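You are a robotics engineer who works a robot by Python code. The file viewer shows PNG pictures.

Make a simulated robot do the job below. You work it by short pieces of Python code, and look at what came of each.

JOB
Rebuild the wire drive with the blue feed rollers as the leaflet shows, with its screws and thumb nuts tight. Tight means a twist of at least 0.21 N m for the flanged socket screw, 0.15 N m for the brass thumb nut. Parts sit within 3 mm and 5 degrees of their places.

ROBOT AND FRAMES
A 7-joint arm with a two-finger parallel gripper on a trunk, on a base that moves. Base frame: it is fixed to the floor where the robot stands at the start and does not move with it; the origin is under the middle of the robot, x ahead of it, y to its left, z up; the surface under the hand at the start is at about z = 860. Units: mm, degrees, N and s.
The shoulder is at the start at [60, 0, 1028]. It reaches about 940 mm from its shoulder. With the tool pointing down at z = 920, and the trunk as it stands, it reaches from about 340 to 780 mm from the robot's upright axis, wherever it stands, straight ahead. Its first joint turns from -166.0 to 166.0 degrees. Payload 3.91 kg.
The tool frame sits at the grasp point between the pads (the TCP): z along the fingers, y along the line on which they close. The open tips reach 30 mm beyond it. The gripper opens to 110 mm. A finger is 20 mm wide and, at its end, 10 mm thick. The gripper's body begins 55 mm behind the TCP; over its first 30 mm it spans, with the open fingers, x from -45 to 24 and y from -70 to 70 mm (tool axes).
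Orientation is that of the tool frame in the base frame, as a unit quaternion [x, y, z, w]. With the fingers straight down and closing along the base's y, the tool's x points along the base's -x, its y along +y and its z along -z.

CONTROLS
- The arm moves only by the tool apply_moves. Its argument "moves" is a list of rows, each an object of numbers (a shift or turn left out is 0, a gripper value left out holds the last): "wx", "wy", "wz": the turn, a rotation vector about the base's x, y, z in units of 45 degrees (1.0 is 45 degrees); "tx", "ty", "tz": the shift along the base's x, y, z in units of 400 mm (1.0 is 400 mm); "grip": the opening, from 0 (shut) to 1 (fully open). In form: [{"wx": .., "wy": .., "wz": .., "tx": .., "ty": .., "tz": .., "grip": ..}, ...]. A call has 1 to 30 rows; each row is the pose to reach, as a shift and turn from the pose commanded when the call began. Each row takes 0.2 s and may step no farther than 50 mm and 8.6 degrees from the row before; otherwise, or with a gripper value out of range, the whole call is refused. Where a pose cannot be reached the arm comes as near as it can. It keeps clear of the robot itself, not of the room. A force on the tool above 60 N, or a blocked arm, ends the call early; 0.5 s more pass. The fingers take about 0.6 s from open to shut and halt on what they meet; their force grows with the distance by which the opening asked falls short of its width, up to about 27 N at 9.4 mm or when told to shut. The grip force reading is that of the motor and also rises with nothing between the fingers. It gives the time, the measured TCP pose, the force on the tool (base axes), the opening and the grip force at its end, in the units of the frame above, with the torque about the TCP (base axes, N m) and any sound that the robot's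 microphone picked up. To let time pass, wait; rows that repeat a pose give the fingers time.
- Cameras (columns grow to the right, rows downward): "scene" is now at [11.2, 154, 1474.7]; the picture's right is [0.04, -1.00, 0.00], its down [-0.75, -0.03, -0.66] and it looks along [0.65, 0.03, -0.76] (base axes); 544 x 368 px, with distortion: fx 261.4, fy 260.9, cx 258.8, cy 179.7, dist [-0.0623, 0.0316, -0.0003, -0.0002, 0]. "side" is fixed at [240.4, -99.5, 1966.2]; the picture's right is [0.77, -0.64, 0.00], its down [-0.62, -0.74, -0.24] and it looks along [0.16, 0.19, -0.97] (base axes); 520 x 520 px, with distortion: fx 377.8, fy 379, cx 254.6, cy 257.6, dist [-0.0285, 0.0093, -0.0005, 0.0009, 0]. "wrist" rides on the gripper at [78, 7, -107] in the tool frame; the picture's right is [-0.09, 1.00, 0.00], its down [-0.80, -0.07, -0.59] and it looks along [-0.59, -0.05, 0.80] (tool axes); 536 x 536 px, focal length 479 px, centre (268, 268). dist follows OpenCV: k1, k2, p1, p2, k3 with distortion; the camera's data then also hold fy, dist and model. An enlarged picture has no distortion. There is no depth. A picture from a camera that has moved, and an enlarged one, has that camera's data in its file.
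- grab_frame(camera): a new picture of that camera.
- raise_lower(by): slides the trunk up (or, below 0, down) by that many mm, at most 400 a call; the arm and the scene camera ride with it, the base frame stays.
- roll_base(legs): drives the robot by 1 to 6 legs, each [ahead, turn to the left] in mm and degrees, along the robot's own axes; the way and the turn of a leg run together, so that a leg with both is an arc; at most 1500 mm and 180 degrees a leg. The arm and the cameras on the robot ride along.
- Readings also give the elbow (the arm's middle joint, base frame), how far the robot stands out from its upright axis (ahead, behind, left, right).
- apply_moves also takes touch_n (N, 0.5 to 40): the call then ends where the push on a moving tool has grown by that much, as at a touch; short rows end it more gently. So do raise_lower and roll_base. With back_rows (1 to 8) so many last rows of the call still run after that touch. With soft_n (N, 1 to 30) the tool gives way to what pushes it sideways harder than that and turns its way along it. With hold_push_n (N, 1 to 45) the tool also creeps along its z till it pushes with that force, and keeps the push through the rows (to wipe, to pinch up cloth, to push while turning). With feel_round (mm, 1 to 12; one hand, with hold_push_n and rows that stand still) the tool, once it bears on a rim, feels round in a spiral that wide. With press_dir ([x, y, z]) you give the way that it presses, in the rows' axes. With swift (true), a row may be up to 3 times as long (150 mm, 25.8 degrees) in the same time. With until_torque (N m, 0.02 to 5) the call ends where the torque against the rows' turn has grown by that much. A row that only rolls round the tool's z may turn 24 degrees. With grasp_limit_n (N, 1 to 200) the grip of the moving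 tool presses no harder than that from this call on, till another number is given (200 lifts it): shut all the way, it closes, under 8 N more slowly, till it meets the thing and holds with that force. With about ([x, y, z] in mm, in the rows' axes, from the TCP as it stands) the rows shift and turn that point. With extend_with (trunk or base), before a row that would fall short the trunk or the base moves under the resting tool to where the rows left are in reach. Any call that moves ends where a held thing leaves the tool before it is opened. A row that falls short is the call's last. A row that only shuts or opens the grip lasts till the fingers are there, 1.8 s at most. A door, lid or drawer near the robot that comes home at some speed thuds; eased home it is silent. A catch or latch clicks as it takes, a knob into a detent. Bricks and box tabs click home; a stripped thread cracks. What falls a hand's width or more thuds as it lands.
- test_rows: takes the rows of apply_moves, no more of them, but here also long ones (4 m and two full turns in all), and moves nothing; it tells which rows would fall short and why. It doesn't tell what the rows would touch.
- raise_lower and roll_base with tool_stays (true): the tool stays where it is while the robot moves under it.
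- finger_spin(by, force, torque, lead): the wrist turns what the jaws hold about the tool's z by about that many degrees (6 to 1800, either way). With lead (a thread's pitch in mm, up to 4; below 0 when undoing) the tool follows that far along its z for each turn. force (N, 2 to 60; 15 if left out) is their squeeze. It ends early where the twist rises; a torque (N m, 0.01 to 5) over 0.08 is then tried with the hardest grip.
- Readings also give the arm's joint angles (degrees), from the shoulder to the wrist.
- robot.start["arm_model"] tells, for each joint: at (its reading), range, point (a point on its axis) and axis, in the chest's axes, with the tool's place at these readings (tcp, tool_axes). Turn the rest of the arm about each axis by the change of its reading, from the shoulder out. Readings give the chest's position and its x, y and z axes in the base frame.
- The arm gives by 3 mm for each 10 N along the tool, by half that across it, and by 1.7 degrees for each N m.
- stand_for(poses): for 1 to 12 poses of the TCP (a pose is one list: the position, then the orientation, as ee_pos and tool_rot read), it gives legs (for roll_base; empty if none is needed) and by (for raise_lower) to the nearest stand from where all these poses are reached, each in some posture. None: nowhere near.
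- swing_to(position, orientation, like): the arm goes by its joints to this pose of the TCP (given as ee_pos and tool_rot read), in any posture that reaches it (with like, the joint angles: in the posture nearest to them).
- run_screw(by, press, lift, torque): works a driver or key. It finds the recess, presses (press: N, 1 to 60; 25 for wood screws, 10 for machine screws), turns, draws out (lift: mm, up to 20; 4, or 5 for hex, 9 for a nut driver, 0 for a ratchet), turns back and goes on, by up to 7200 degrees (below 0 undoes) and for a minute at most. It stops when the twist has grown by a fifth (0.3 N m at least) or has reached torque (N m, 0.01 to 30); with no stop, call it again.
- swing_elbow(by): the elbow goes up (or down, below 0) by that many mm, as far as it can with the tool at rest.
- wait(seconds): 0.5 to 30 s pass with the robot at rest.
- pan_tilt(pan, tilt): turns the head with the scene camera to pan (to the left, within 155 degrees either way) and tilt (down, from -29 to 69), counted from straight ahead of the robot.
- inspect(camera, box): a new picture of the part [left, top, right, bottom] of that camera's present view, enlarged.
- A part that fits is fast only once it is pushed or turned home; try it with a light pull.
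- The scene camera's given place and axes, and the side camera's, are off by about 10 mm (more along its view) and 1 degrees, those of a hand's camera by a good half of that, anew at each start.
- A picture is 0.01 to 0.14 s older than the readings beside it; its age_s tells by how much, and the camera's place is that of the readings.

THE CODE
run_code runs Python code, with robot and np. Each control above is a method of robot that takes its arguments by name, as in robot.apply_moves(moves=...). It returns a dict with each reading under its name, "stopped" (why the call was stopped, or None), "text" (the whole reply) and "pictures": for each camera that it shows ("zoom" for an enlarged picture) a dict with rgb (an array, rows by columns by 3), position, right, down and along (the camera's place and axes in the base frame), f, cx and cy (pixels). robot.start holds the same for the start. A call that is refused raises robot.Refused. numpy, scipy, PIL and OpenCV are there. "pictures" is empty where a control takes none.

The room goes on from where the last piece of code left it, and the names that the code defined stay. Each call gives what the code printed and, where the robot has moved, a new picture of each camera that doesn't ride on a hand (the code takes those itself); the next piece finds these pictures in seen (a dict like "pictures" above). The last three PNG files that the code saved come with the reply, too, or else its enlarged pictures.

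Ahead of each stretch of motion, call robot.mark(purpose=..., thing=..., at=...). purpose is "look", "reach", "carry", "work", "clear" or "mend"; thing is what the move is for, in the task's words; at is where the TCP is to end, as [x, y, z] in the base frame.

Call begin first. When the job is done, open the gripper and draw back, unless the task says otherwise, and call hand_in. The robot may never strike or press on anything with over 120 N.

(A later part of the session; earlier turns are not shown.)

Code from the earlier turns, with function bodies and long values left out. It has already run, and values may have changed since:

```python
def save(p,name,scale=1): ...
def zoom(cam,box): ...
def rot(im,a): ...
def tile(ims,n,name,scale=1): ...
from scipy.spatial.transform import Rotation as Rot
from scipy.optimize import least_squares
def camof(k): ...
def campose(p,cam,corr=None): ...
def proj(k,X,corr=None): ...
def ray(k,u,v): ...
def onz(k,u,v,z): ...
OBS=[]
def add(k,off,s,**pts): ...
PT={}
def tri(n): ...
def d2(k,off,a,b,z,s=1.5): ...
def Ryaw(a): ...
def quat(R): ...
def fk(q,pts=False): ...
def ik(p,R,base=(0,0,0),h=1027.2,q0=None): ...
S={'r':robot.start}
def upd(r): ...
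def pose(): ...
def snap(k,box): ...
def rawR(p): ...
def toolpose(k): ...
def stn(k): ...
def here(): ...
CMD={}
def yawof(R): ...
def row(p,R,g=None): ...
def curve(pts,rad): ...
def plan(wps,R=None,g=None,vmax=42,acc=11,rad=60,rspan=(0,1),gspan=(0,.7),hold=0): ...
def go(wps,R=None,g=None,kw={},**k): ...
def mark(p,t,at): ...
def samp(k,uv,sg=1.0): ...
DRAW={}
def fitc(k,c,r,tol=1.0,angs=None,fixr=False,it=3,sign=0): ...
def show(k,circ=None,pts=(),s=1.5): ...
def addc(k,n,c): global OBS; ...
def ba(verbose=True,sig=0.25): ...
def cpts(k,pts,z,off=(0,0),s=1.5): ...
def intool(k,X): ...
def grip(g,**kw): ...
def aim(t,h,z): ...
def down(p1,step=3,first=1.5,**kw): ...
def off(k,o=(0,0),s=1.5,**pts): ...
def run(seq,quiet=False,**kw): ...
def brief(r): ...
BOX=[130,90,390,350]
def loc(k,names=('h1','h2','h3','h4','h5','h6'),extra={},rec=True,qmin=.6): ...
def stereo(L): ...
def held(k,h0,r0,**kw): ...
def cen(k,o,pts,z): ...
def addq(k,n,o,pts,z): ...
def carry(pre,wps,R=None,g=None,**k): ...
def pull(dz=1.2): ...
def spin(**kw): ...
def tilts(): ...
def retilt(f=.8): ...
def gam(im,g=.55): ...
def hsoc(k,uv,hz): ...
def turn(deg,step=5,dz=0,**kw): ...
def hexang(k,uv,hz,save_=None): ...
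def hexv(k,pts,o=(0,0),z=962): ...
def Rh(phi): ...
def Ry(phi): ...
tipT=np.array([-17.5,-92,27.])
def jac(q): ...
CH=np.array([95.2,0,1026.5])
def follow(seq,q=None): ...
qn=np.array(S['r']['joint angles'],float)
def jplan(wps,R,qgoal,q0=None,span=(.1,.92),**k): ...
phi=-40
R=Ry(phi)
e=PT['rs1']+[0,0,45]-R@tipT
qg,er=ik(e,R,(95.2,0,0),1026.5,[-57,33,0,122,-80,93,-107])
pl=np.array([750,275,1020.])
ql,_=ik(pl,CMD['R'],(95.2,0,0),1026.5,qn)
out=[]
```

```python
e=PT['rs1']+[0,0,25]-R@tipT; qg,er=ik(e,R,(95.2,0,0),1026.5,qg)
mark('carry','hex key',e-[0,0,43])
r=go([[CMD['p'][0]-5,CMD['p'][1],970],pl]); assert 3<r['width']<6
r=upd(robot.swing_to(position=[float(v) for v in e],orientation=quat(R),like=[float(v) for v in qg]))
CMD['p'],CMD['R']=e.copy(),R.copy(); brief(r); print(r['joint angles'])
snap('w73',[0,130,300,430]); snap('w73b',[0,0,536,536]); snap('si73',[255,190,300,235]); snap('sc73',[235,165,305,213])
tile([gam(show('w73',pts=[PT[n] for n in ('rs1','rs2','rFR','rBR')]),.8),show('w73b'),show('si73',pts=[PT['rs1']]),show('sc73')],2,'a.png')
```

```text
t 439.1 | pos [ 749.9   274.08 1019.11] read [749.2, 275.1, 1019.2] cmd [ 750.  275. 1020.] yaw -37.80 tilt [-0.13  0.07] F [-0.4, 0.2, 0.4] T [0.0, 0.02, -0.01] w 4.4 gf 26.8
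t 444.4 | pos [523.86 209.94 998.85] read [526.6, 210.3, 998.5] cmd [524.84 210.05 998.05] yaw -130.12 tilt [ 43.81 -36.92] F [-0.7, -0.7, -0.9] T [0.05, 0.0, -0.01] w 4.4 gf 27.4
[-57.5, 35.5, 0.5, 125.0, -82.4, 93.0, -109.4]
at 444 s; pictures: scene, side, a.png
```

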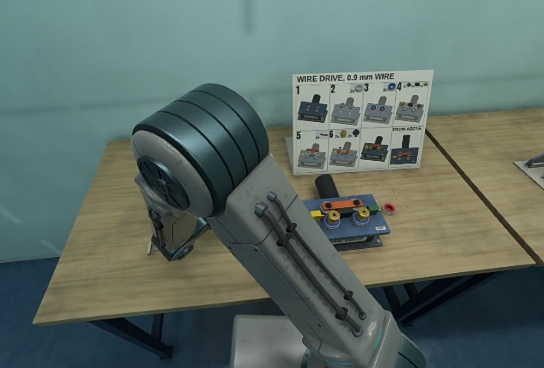

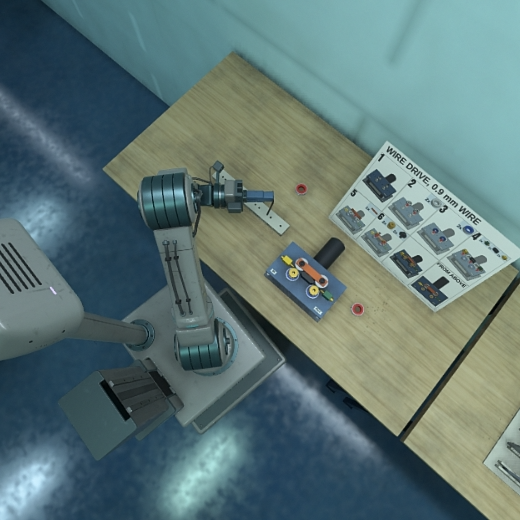

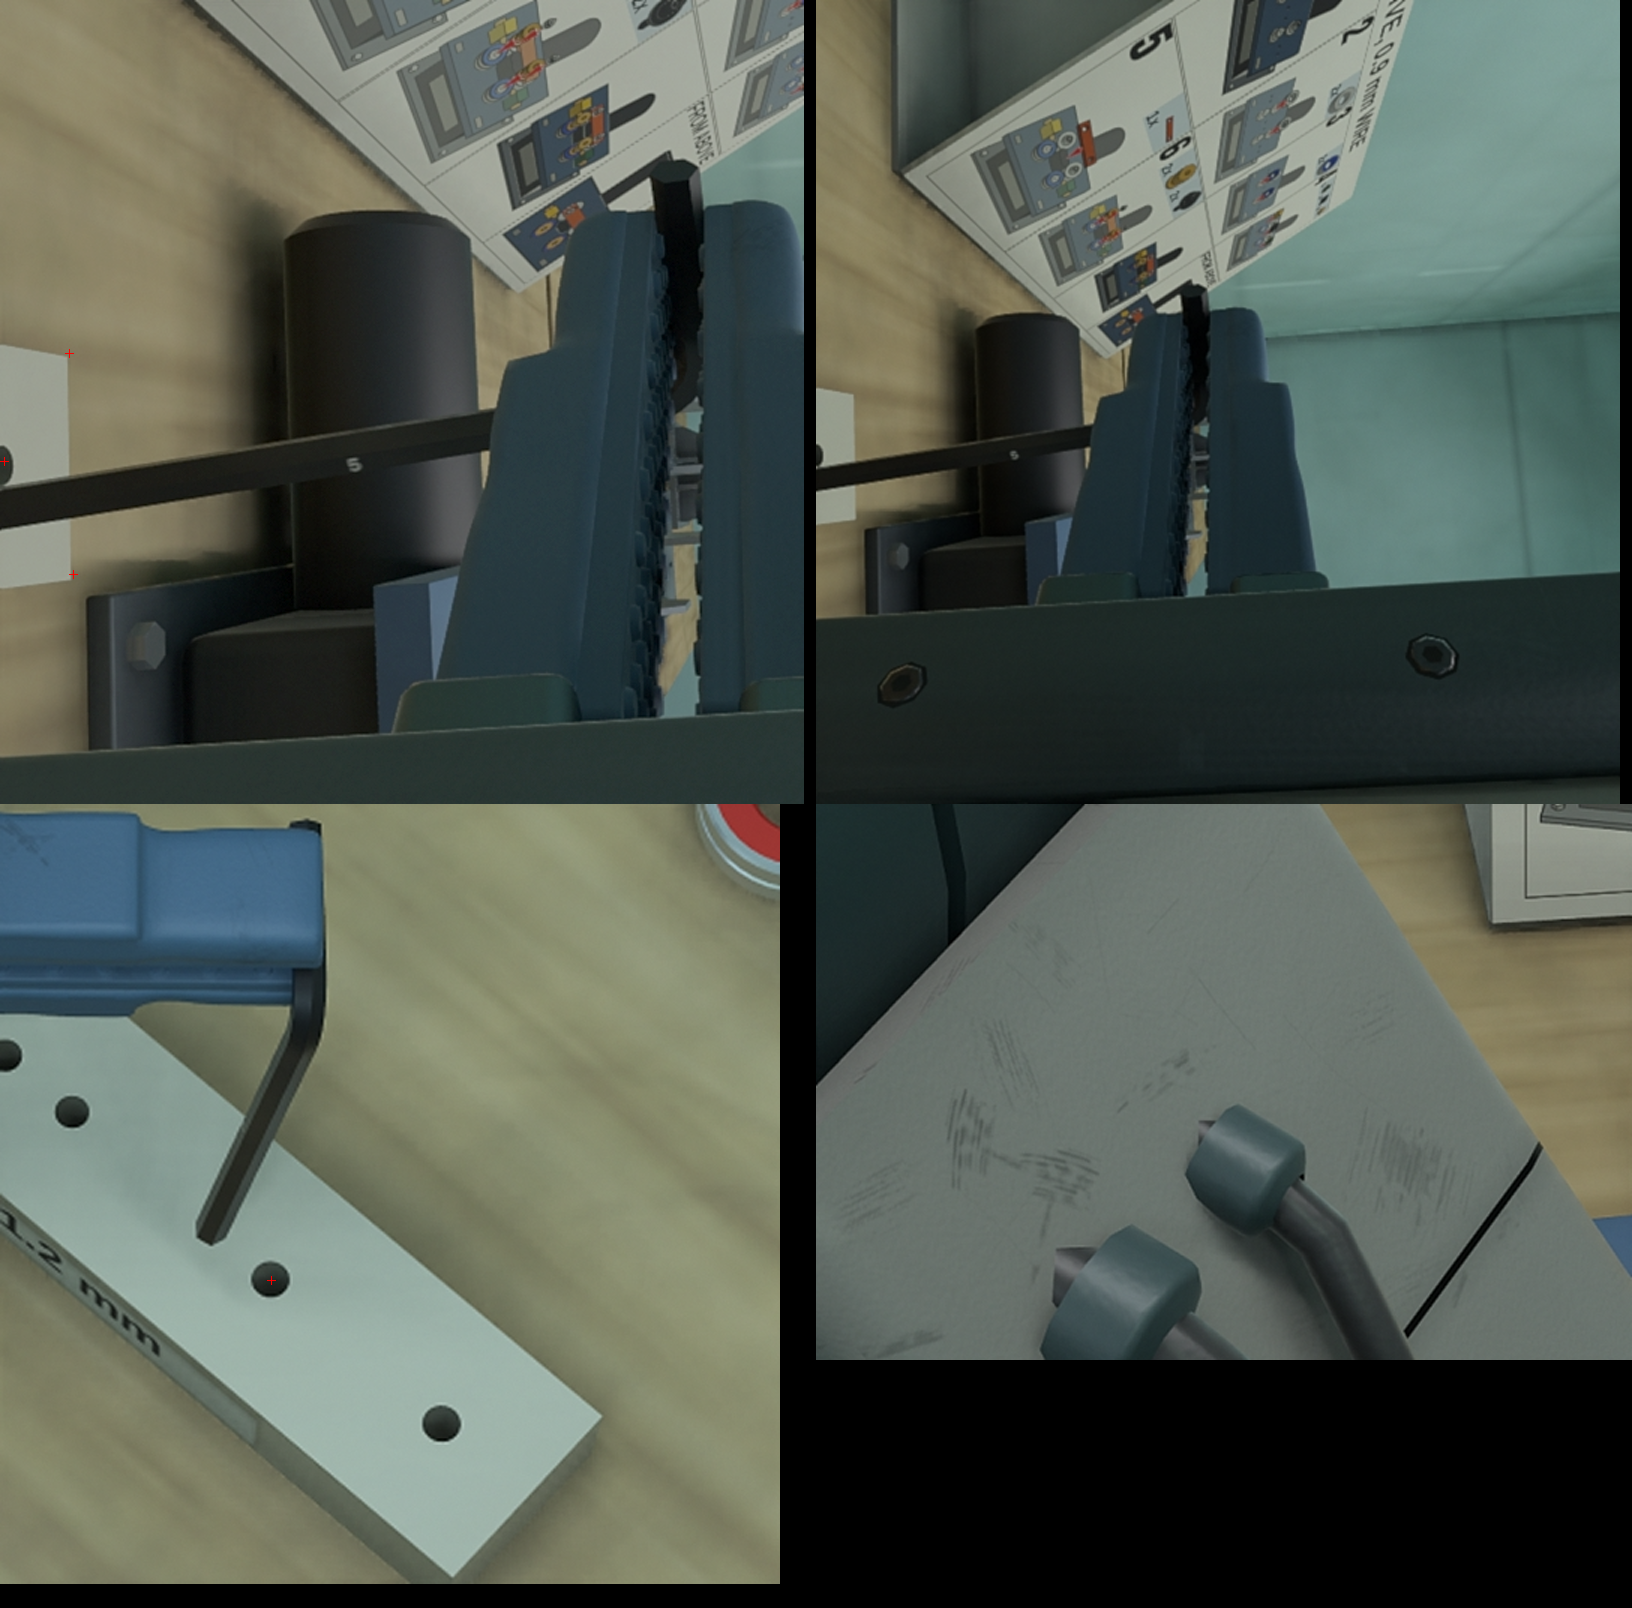

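```python
add('w73',(0,0),1.5,rBR=(68,356),rFR=(71,579),bBL=(150,645)); 
d=loc('w73',names=(),extra=dict(rBR=(68,356),rFR=(71,579)),rec=False); OBS.pop()
for n in ('rs1','rs2'):
    c,rr,q=fitc('si73',PT[n],3.3,1.5,it=4,sign=1); print(n,c-PT[n],rr,q); addc('si73',n,c)
HOLE=DRAW['si73'][0][0]
HEX=[(2.887*np.cos(a),2.887*np.sin(a)) for a in np.radians(np.arange(0,360,60))]
def keyframe(x,p,R):
    Rk_=R@Rot.from_rotvec(np.radians(x[3:6])).as_matrix(); return p+R@x[:3],Rk_@[0,-1,0],Rk_@[1,0,0],Rk_@[0,0,-1]
def sil(k,c,a,s,n,pts):
    out=[]
    L=[proj(k,np.array([c+s*i+n*j+a*10,c+s*i+n*j+a*90]))*1.5 for i,j in HEX]
    for P in pts:
        D=np.array([np.cross((l[1]-l[0])/np.linalg.norm(l[1]-l[0]),np.array(P)-l[0]) for l in L]); out.append(D.min() if D.mean()>0 else D.max())
    return np.array(out)
def fitkey(kw,d,label,stip,wed,ks,tipuv,sed,x0):
    p,R=toolpose(kw)
    def f(x):
        c,a,s,n=keyframe(x,p,R); cs=c+d+(HOLE-PT['rs1'])
        return np.r_[(proj(kw,c+a*45.1+n*2.5)*1.5-label)/1.5,(proj(kw,c+s*32.9+n*2.5)*1.5-stip)/2,sil(kw,c,a,s,n,wed),(proj(ks,cs+a*92)*1.5-tipuv)/1.5,sil(ks,cs,a,s,n,sed)/1.5,x[1]/.2,(x[2]-27.8)/.7,x[4]/1.5,x[5]/1.5]
    s_=least_squares(f,x0); c,a,s,n=keyframe(s_.x,p,R); print('key',s_.x,'rms',np.sqrt(np.mean(s_.fun**2)),'tip',c+d+a*92,'dir',a); return s_.x,c+d+a*92
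import warnings; warnings.filterwarnings('ignore')
KX,tip=fitkey('w73',d,(354,464),(677,180),[(0,491),(0,529),(230,456),(230,492)],'si73',(210,1231-804),[(244,1112-804),(274,1137-804)],np.array([-17,0,27.5,9,0,0]))
print('err',PT['rs1']-tip)
snap('w74',[0,130,300,430]); snap('si74',[260,204,280,224])
tile([gam(show('w74'),.8),show('si74',pts=[tip+HOLE-PT['rs1']])],2,'a.png')
```

```text
true-read [ 0.62 -0.27  0.16] rms 0.48750016066379886
rs1 [0.08 0.21 0.  ] 3.31 1.0
rs2 [0.07 0.29 0.  ] 3.32 1.0
key [-17.64   0.1   27.84   7.79  -2.18  -0.36] rms 1.3731848348633209 tip [524.53 185.74 908.03] dir [-0.11  0.08 -0.99]
err [  9.74  -6.45 -26.98]
at 444 s; pictures: a.png
```

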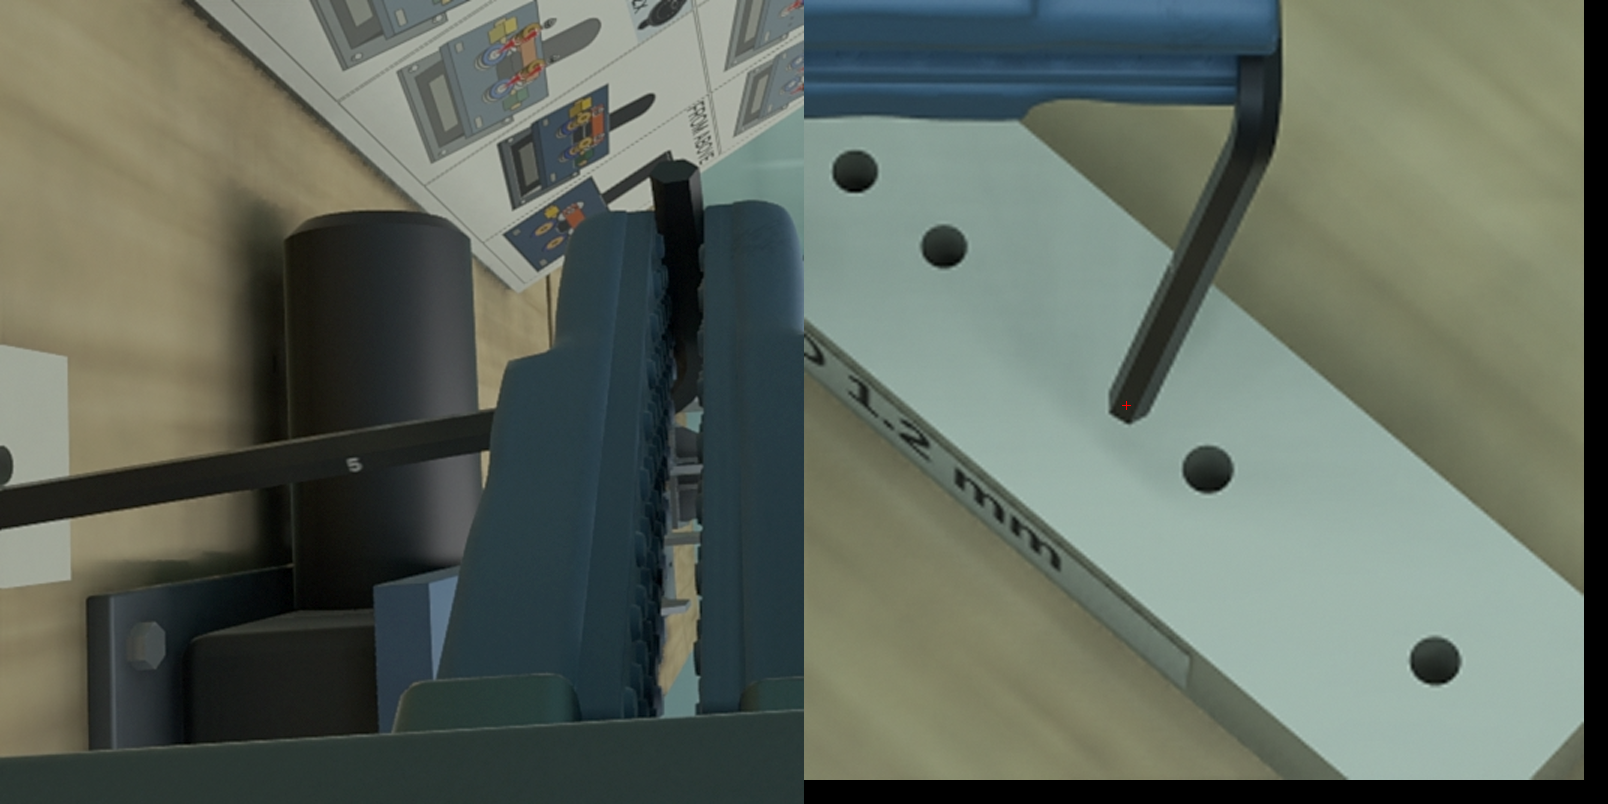

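```python
p=CMD['p']+[9.7,-6.4,-24]
r=go([p],acc=7,hold=1); print(r['joint angles'])
snap('w75',[0,130,300,430]); snap('si75',[256,200,290,234]); snap('w75z',[0,270,100,370])
tile([gam(show('w75'),.8),show('si75'),show('w75z')],2,'a.png')
```

```text
t 445.6 | pos [533.15 203.08 975.42] read [534.5, 203.7, 973.6] cmd [534.54 203.65 974.05] yaw -130.25 tilt [ 43.73 -37.02] F [-0.6, 0.2, -0.2] T [-0.01, 0.0, 0.0] w 4.4 gf 27.1
[-56.5, 39.1, -0.1, 124.6, -83.6, 91.8, -106.3]
at 446 s; pictures: scene, side, a.png
```

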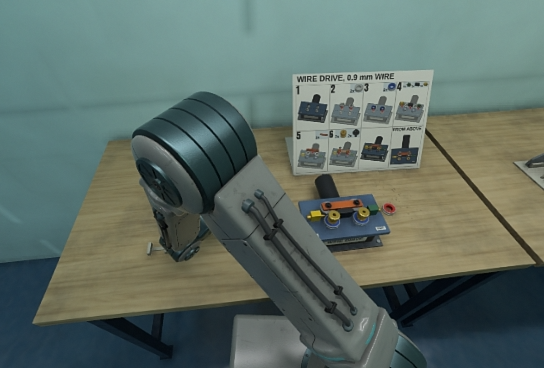

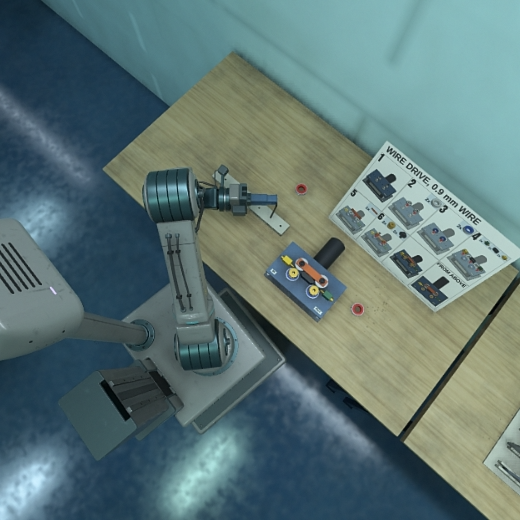

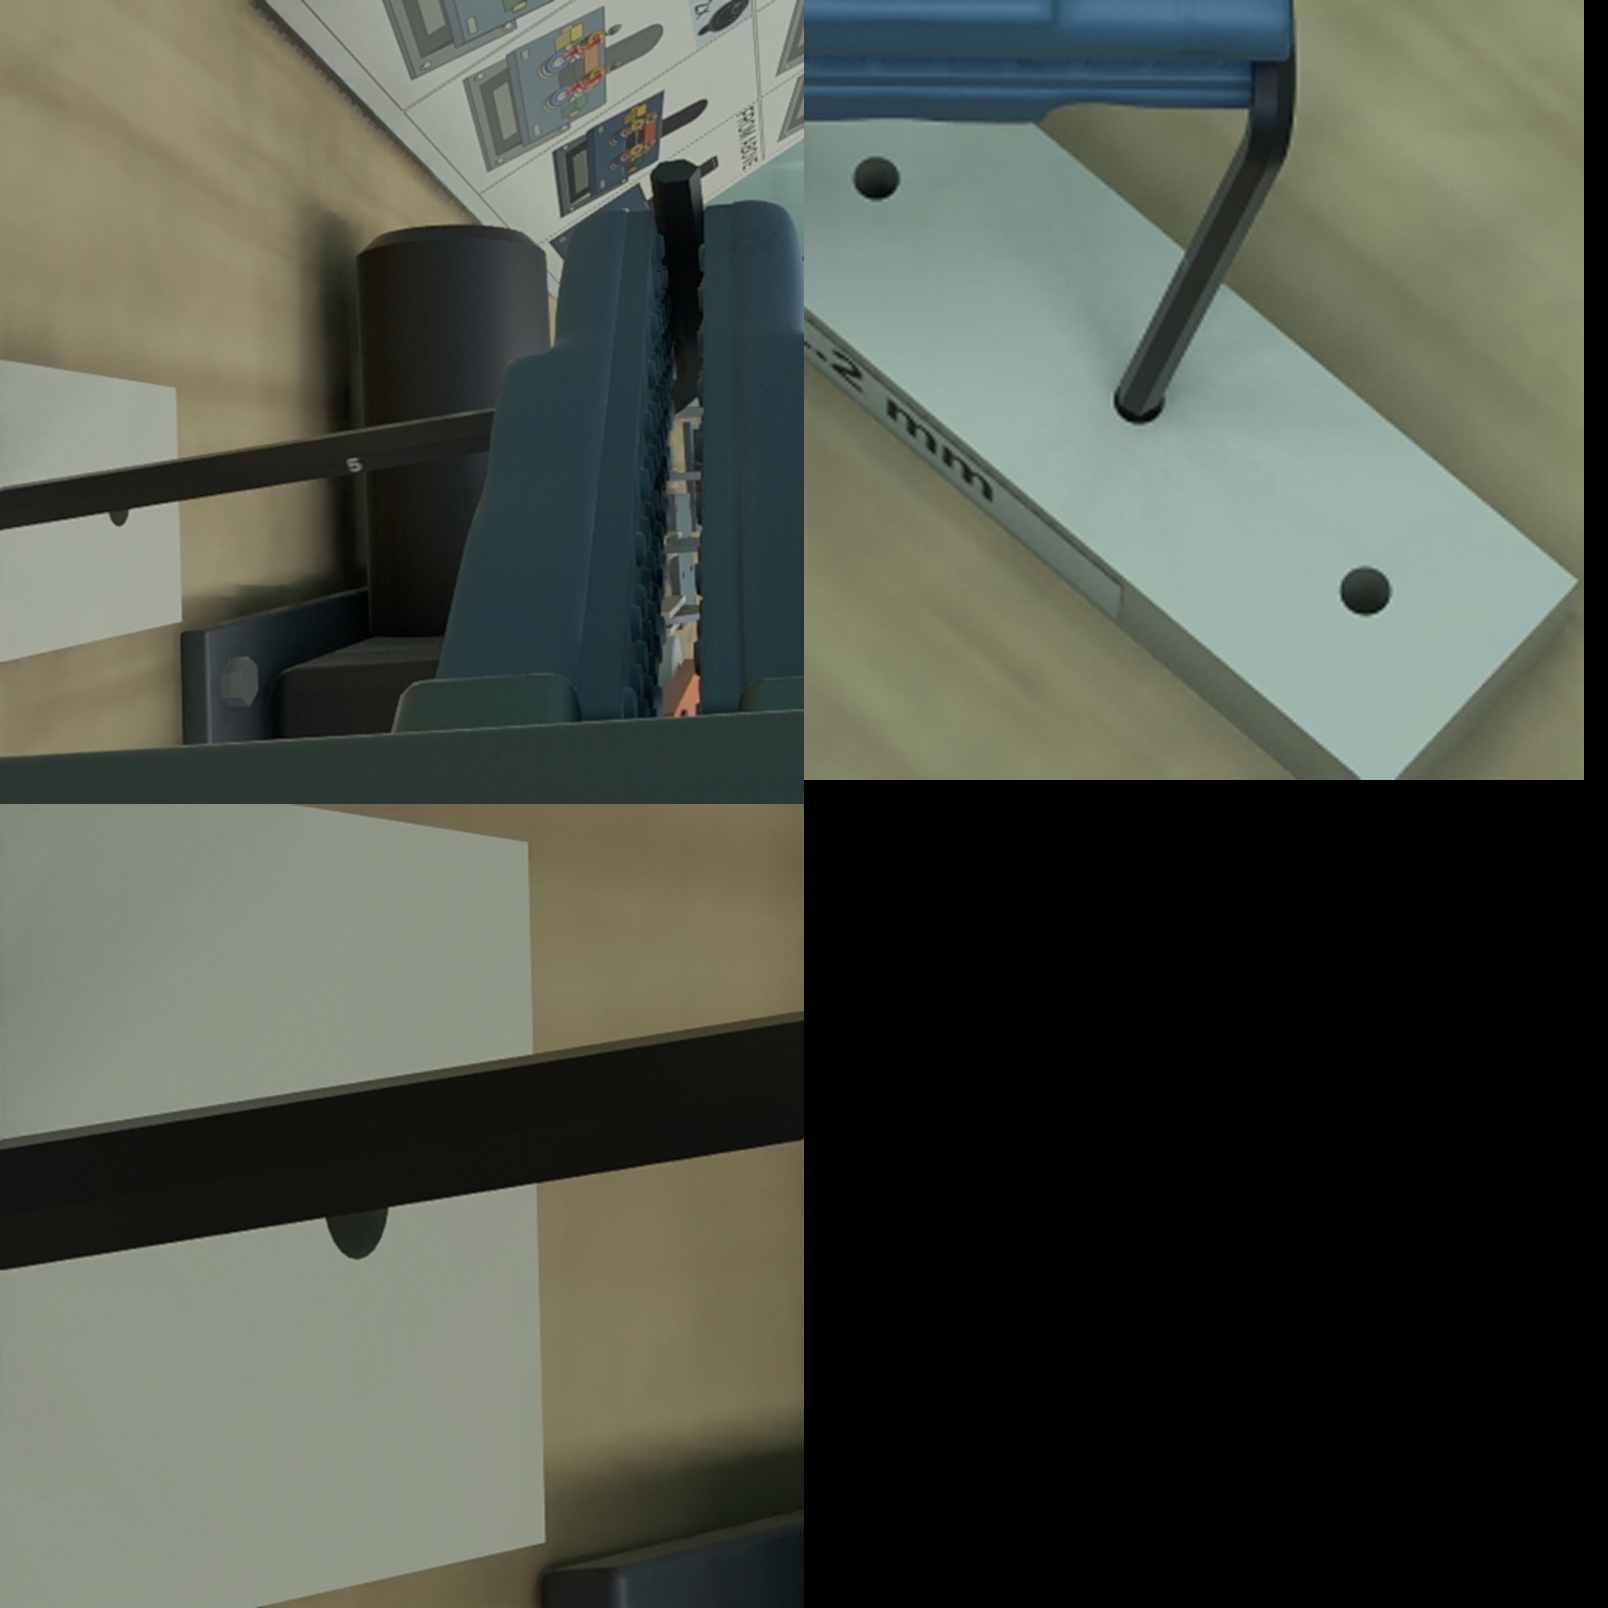

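```python
d=loc('w75z',names=(),extra=dict(rBR=(528,842-804),rFR=(545,1542-804)),rec=False)
KX,tip=fitkey('w75',d,(354,464),(677,180),[(0,491),(0,529),(230,456),(230,492)],'si75',(1139-804,398),[(1186-804,249),(1224-804,284)],KX)
err=PT['rs1']-tip; print('err',err)
assert np.abs(err[:2]).max()<1.5
p0=CMD['p']+[err[0],err[1],0]; zt=CMD['R'][:,2]
seq=[(p0+[0,0,-s]-zt*max(0,s+err[2]-2)*.12,CMD['R'],None) for s in (0.7,2,3.3,4.6,6,7.5,9,10.5)]
r=run(seq,touch_n=2)
snap('w76',[0,130,300,430]); snap('si76',[256,200,290,234])
tile([gam(show('w76'),.8),show('si76')],2,'a.png')
```

```text
true-read [ 0.99 -0.96 -0.27] rms 0.6509648391058317
key [-17.22   0.16  27.42   7.81  -1.68  -0.41] rms 1.5422221690264668 tip [533.79 178.9  884.19] dir [-0.11  0.08 -0.99]
err [ 0.48  0.39 -3.14]
t 447.6 | pos [533.91 204.22 964.16] read [535.0, 204.1, 962.2] cmd [534.53 204.46 963.55] yaw -130.32 tilt [ 43.68 -37.07] F [-0.9, -0.9, 0.1] T [-0.01, 0.03, -0.01] w 4.4 gf 26.7
at 448 s; pictures: scene, side, a.png
```

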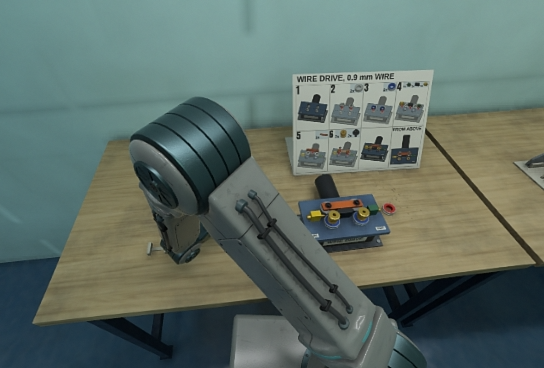

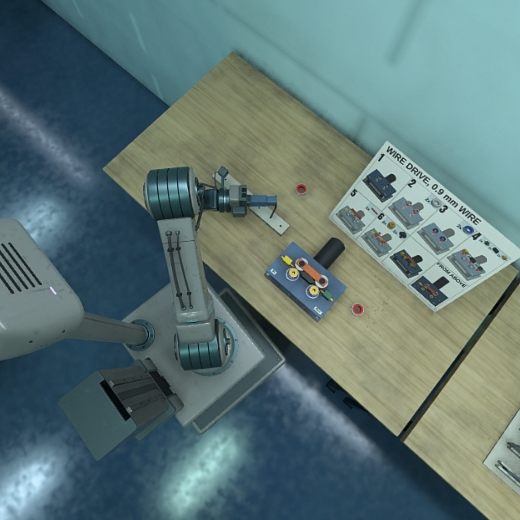

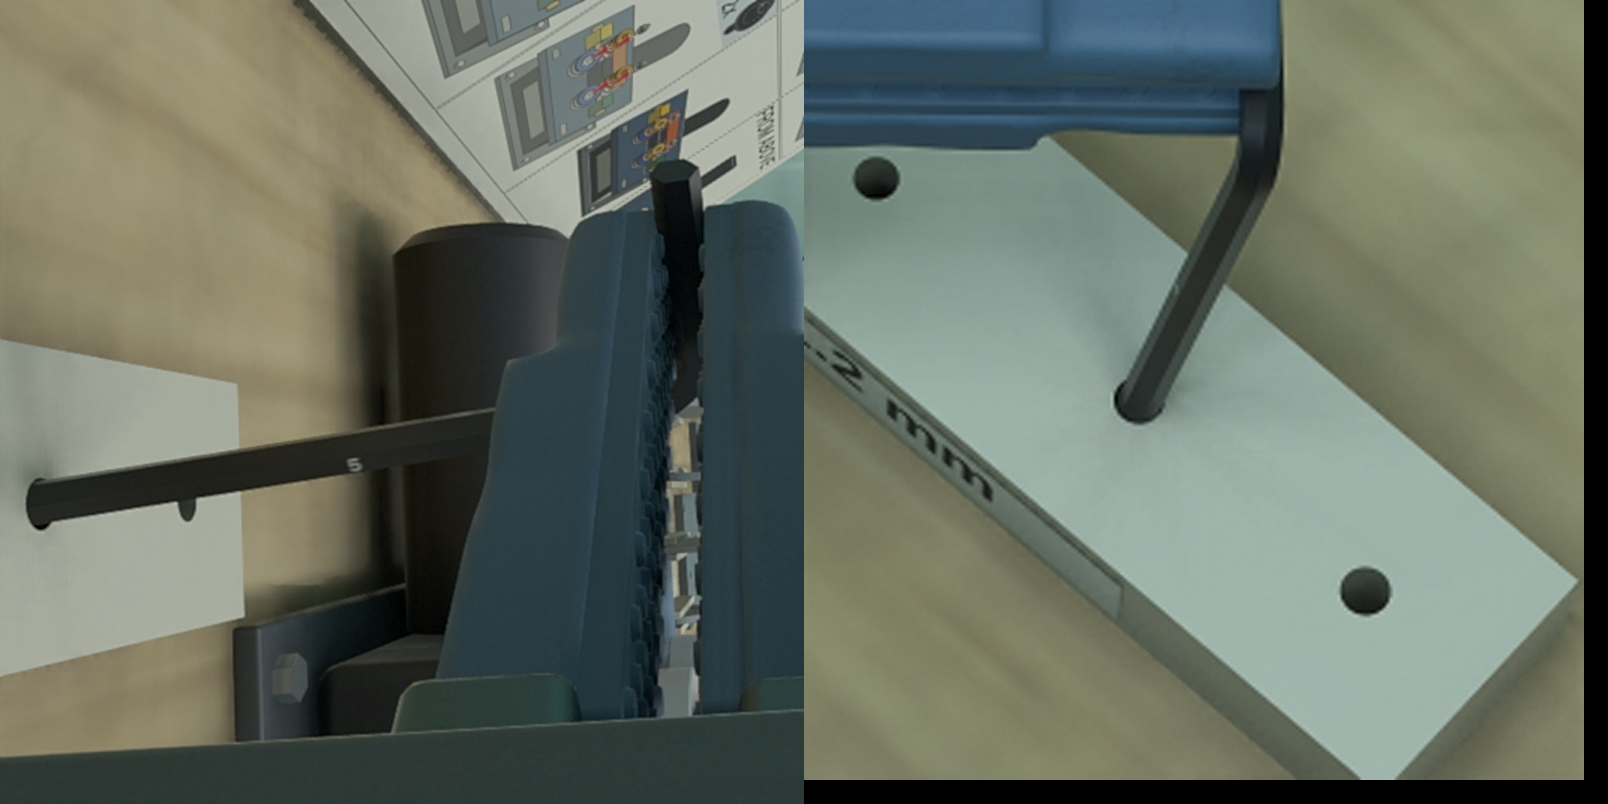

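```python
p0=CMD['p'].copy()
seq=[(p0+[0,0,-s]-zt*b,CMD['R'],None) for s,b in ((1,2),(2.2,4.5),(3.6,7),(5.2,9),(7,10),(9,10),(11,10),(12.5,10),(14,10))]
r=run(seq,touch_n=3.5)
snap('w77',[0,130,300,430]); snap('si77',[256,200,290,234]); snap('sc77',[130,200,230,268])
tile([gam(show('w77'),.8),show('si77'),show('sc77')],2,'a.png'); print(r['joint angles'])
```

```text
t 450.1 | pos [525.55 209.7  953.14] read [526.5, 211.5, 951.8] cmd [526.86 210.89 952.47] yaw -130.17 tilt [ 43.78 -36.96] F [0.5, 0.9, 0.7] T [-0.04, 0.01, -0.01] w 4.4 gf 26.5
   >> stopped in row 9: the force on the tool changed by as much as was asked; the commanded pose now lies on the row's line, as far along as the tool got
[-57.4, 42.5, 0.5, 123.6, -82.3, 92.3, -103.9]
at 450 s; pictures: scene, side, a.png
```

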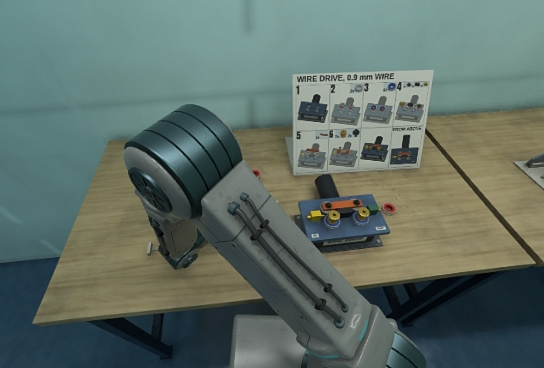

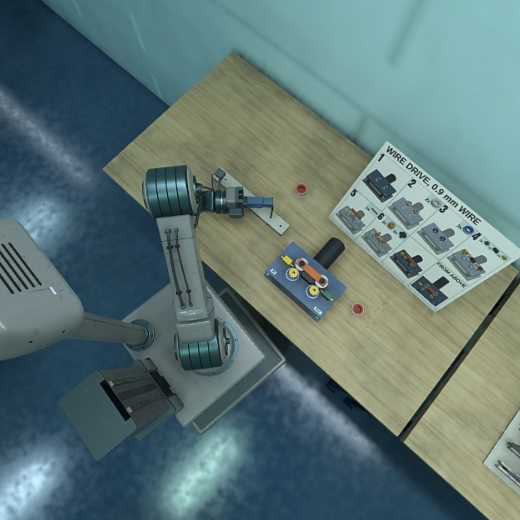

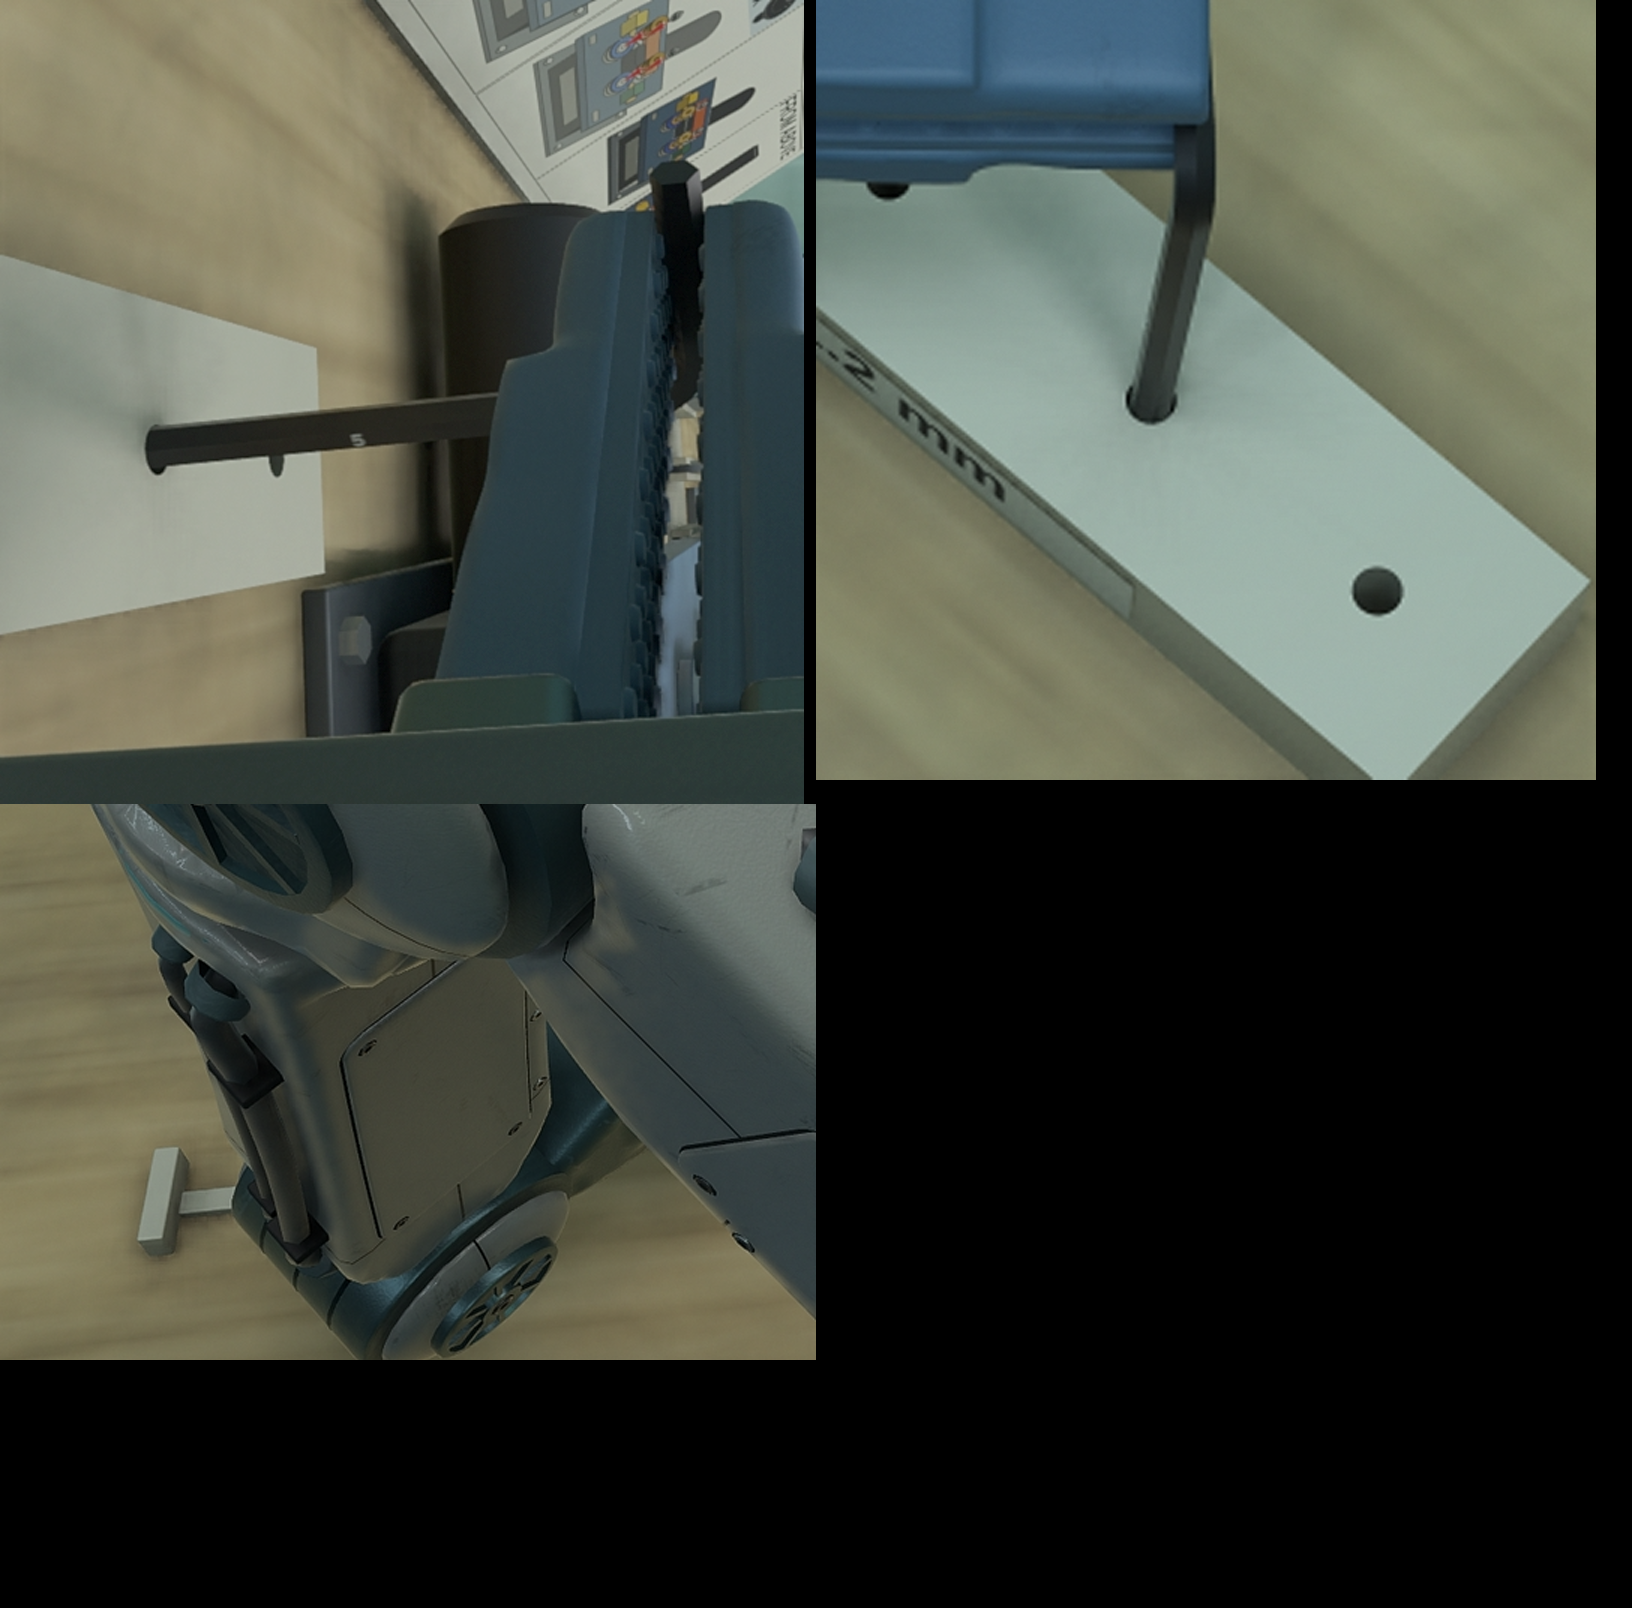

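```python
KRACK=dict(p=CMD['p'].copy(),R=CMD['R'].copy())
p=CMD['p'].copy(); e=p-zt*32+[0,0,60]
mark('clear','hex key',e)
grip(18)
r=go([p-zt*30,e],rad=14,acc=8)
snap('si78',[256,195,290,229]); snap('w78',[0,100,300,400])
tile([show('si78'),gam(show('w78'),.8)],2,'a.png'); print(r['joint angles'])
```

```text
t 450.8 | pos [525.55 209.9  953.  ] read [526.5, 211.7, 951.6] cmd [526.86 210.89 952.47] yaw -130.17 tilt [ 43.78 -36.96] F [0.5, -0.6, 0.5] T [0.04, 0.02, 0.0] w 18.3 gf 0.1
   >> mean force: [0.15, 0.35, -0.02]
t 452.4 | pos [ 500.06  231.44 1012.55] read [503.4, 231.7, 1011.9] cmd [ 502.35  231.46 1012.47] yaw -130.30 tilt [ 43.7  -37.06] F [0.5, 0.1, 0.5] T [0.02, 0.03, -0.02] w 18.3 gf 0.0
[-60.1, 34.0, 2.7, 124.0, -78.9, 96.0, -111.4]
at 452 s; pictures: scene, side, a.png
```

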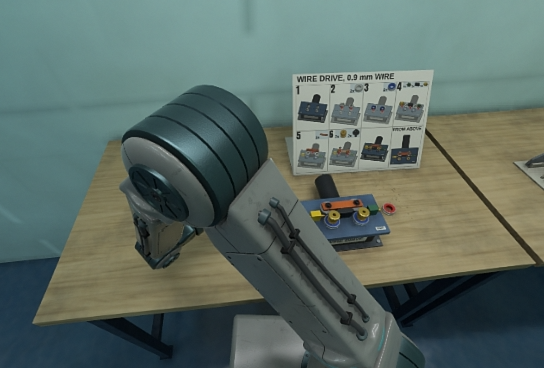

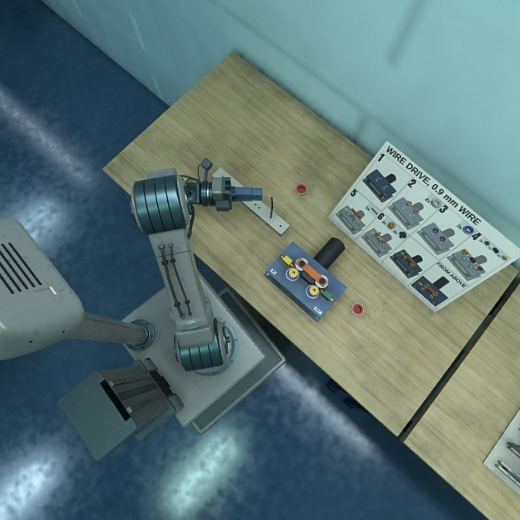

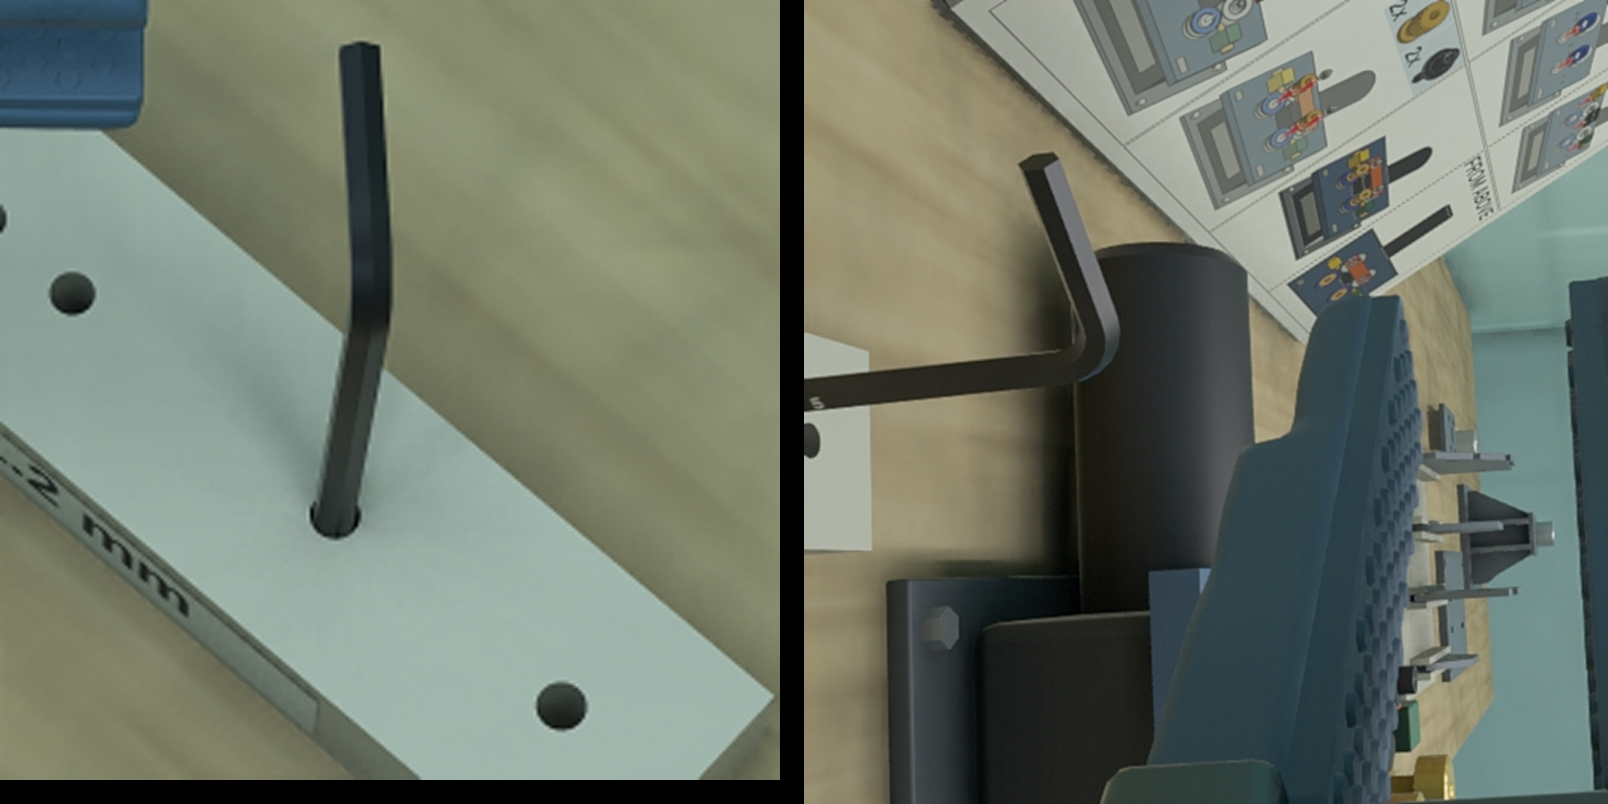

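```python
d78=loc('w78',names=(),extra=dict(rBR=(869-804,352),rFR=(871-804,550)),rec=False)
def kf(x):
    R_=Rot.from_rotvec(np.radians([x[3],x[4],0])).as_matrix()@Rot.from_euler('z',x[5],degrees=True).as_matrix()
    return np.array(x[:3]),R_@[0,0,-1],R_@[1,0,0],R_@[0,1,0]
def f(x):
    c,a,s,n=kf(x); cs=c+HOLE-PT['rs1']; cw=c-d78
    m=c+a*(PT['rs1'][2]-c[2])/a[2]
    return np.r_[(proj('w78',cw+s*32.9)*1.5-[1038-804,162])/1.5,(proj('si78',cs+s*32.9)*1.5-[360,48])/2,(proj('w78',cw+a*45.1+n*2.5)*1.5-[817-804,404])/1.5,
      sil('w78',cw,a,s,n,[(1040-804,354),(1040-804,386),(900-804,369),(900-804,401)]),sil('si78',cs,a,s,n,[(343,352),(382,372)]),sil('si78',cs,s,a,n,[(350,230),(390,230)]),(m-PT['rs1'])[:2]/.4]
s_=least_squares(f,[536,181,954,0,0,52]); KW=s_.x; c,a,s,n=kf(KW); print(KW,np.sqrt(np.mean(s_.fun**2)),a,s)
Rg=np.stack([-s,np.cross(a,-s),a],1); HG=np.array([16.,0,16.]); pg=c-Rg@HG; ph=pg-a*40; print(pg,ph,np.linalg.det(Rg))
qn=np.array(S['r']['joint angles'],float); qg,er=ik(ph,Rg,(95.2,0,0),1026.5,[-27,15,0,115,0,50,-25]); print(qg,er)
out=[]
for t in np.linspace(0,1,11):
    p,Rr=fk(qn+(qg-qn)*t); p=p+CH; out.append(np.r_[p+Rr@[0,0,30],p+Rr@[0,0,-205],p+Rr@[95,7,-107]])
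print(np.array(out).round(0))
```

```text
true-read [ 0.79 -0.3   0.63] rms 0.4883158008247246
[537.44 180.44 953.34  -0.82   2.17  52.17] 0.9452323804607736 [-0.04 -0.01 -1.  ] [ 0.61  0.79 -0.03]
[547.85 193.31 968.77] [ 549.37  193.88 1008.74] 1.0
[-26.11  15.61  -0.01 109.22   0.26  57.48 -26.23] 1.4028042444919832e-05
[[ 525.  212. 1010.  345.  363. 1010.  481.  373. 1017.]
 [ 523.  180.  998.  372.  357. 1028.  507.  341. 1040.]
 [ 518.  156.  985.  398.  349. 1047.  527.  305. 1061.]
 [ 510.  140.  973.  424.  338. 1066.  539.  266. 1078.]
 [ 502.  132.  961.  448.  324. 1085.  544.  227. 1092.]
 [ 497.  132.  952.  472.  308. 1106.  542.  191. 1101.]
 [ 495.  139.  946.  493.  290. 1126.  533.  160. 1107.]
 [ 499.  151.  945.  512.  269. 1148.  521.  138. 1110.]
 [ 509.  165.  950.  530.  247. 1169.  508.  125. 1112.]
 [ 526.  180.  961.  545.  222. 1191.  497.  121. 1114.]
 [ 548.  193.  979.  557.  197. 1214.  490.  125. 1119.]]
at 452 s; pictures: none, as the robot has not moved
```

```python
HG=np.array([16.8,0,15.]); pg=c-Rg@HG; ph=pg-a*90
qg,er=ik(ph,Rg,(95.2,0,0),1026.5,qg)
out=np.array([fk(qn+(qg-qn)*t)[0]+CH+fk(qn+(qg-qn)*t)[1]@[0,0,30] for t in np.linspace(0,1,21)]); print(out[:,2].min(),np.linalg.norm(out-c,axis=1).min())
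assert np.linalg.norm(out-c,axis=1).min()>40
mark('reach','hex key',pg)
r=upd(robot.swing_to(position=[float(v) for v in ph],orientation=quat(Rg),like=[float(v) for v in qg]))
CMD['p'],CMD['R']=ph.copy(),Rg.copy(); brief(r)
r=go([pg-a*24+[.7,0,0]],hold=1)
snap('w79',BOX); snap('w79b',[0,0,536,536]); snap('sc79',[230,170,295,214])
KP=[c,c+s*32.9,c+a*45.1,PT['rs1'],PT['rs2'],PT['rg2'],PT['rg1']]
tile([gam(show('w79',pts=KP),.8),show('w79b',pts=KP),show('sc79',pts=KP)],2,'a.png')
```

```text
975.4643202831434 43.57337423777516
t 454.8 | pos [ 551.68  195.33 1059.18] read [551.6, 195.4, 1057.9] cmd [ 551.71  195.21 1057.67] yaw 51.96 tilt [-2.12 -0.72] F [0.2, 0.1, 0.0] T [0.02, 0.02, 0.04] w 18.3 gf 0.0
t 456.1 | pos [549.8  194.7  991.93] read [549.4, 195.4, 992.0] cmd [549.91 194.27 991.73] yaw 52.15 tilt [-2.12 -0.78] F [-0.3, -0.5, -1.5] T [0.0, 0.0, -0.03] w 18.3 gf 0.0
at 456 s; pictures: scene, side, a.png
```

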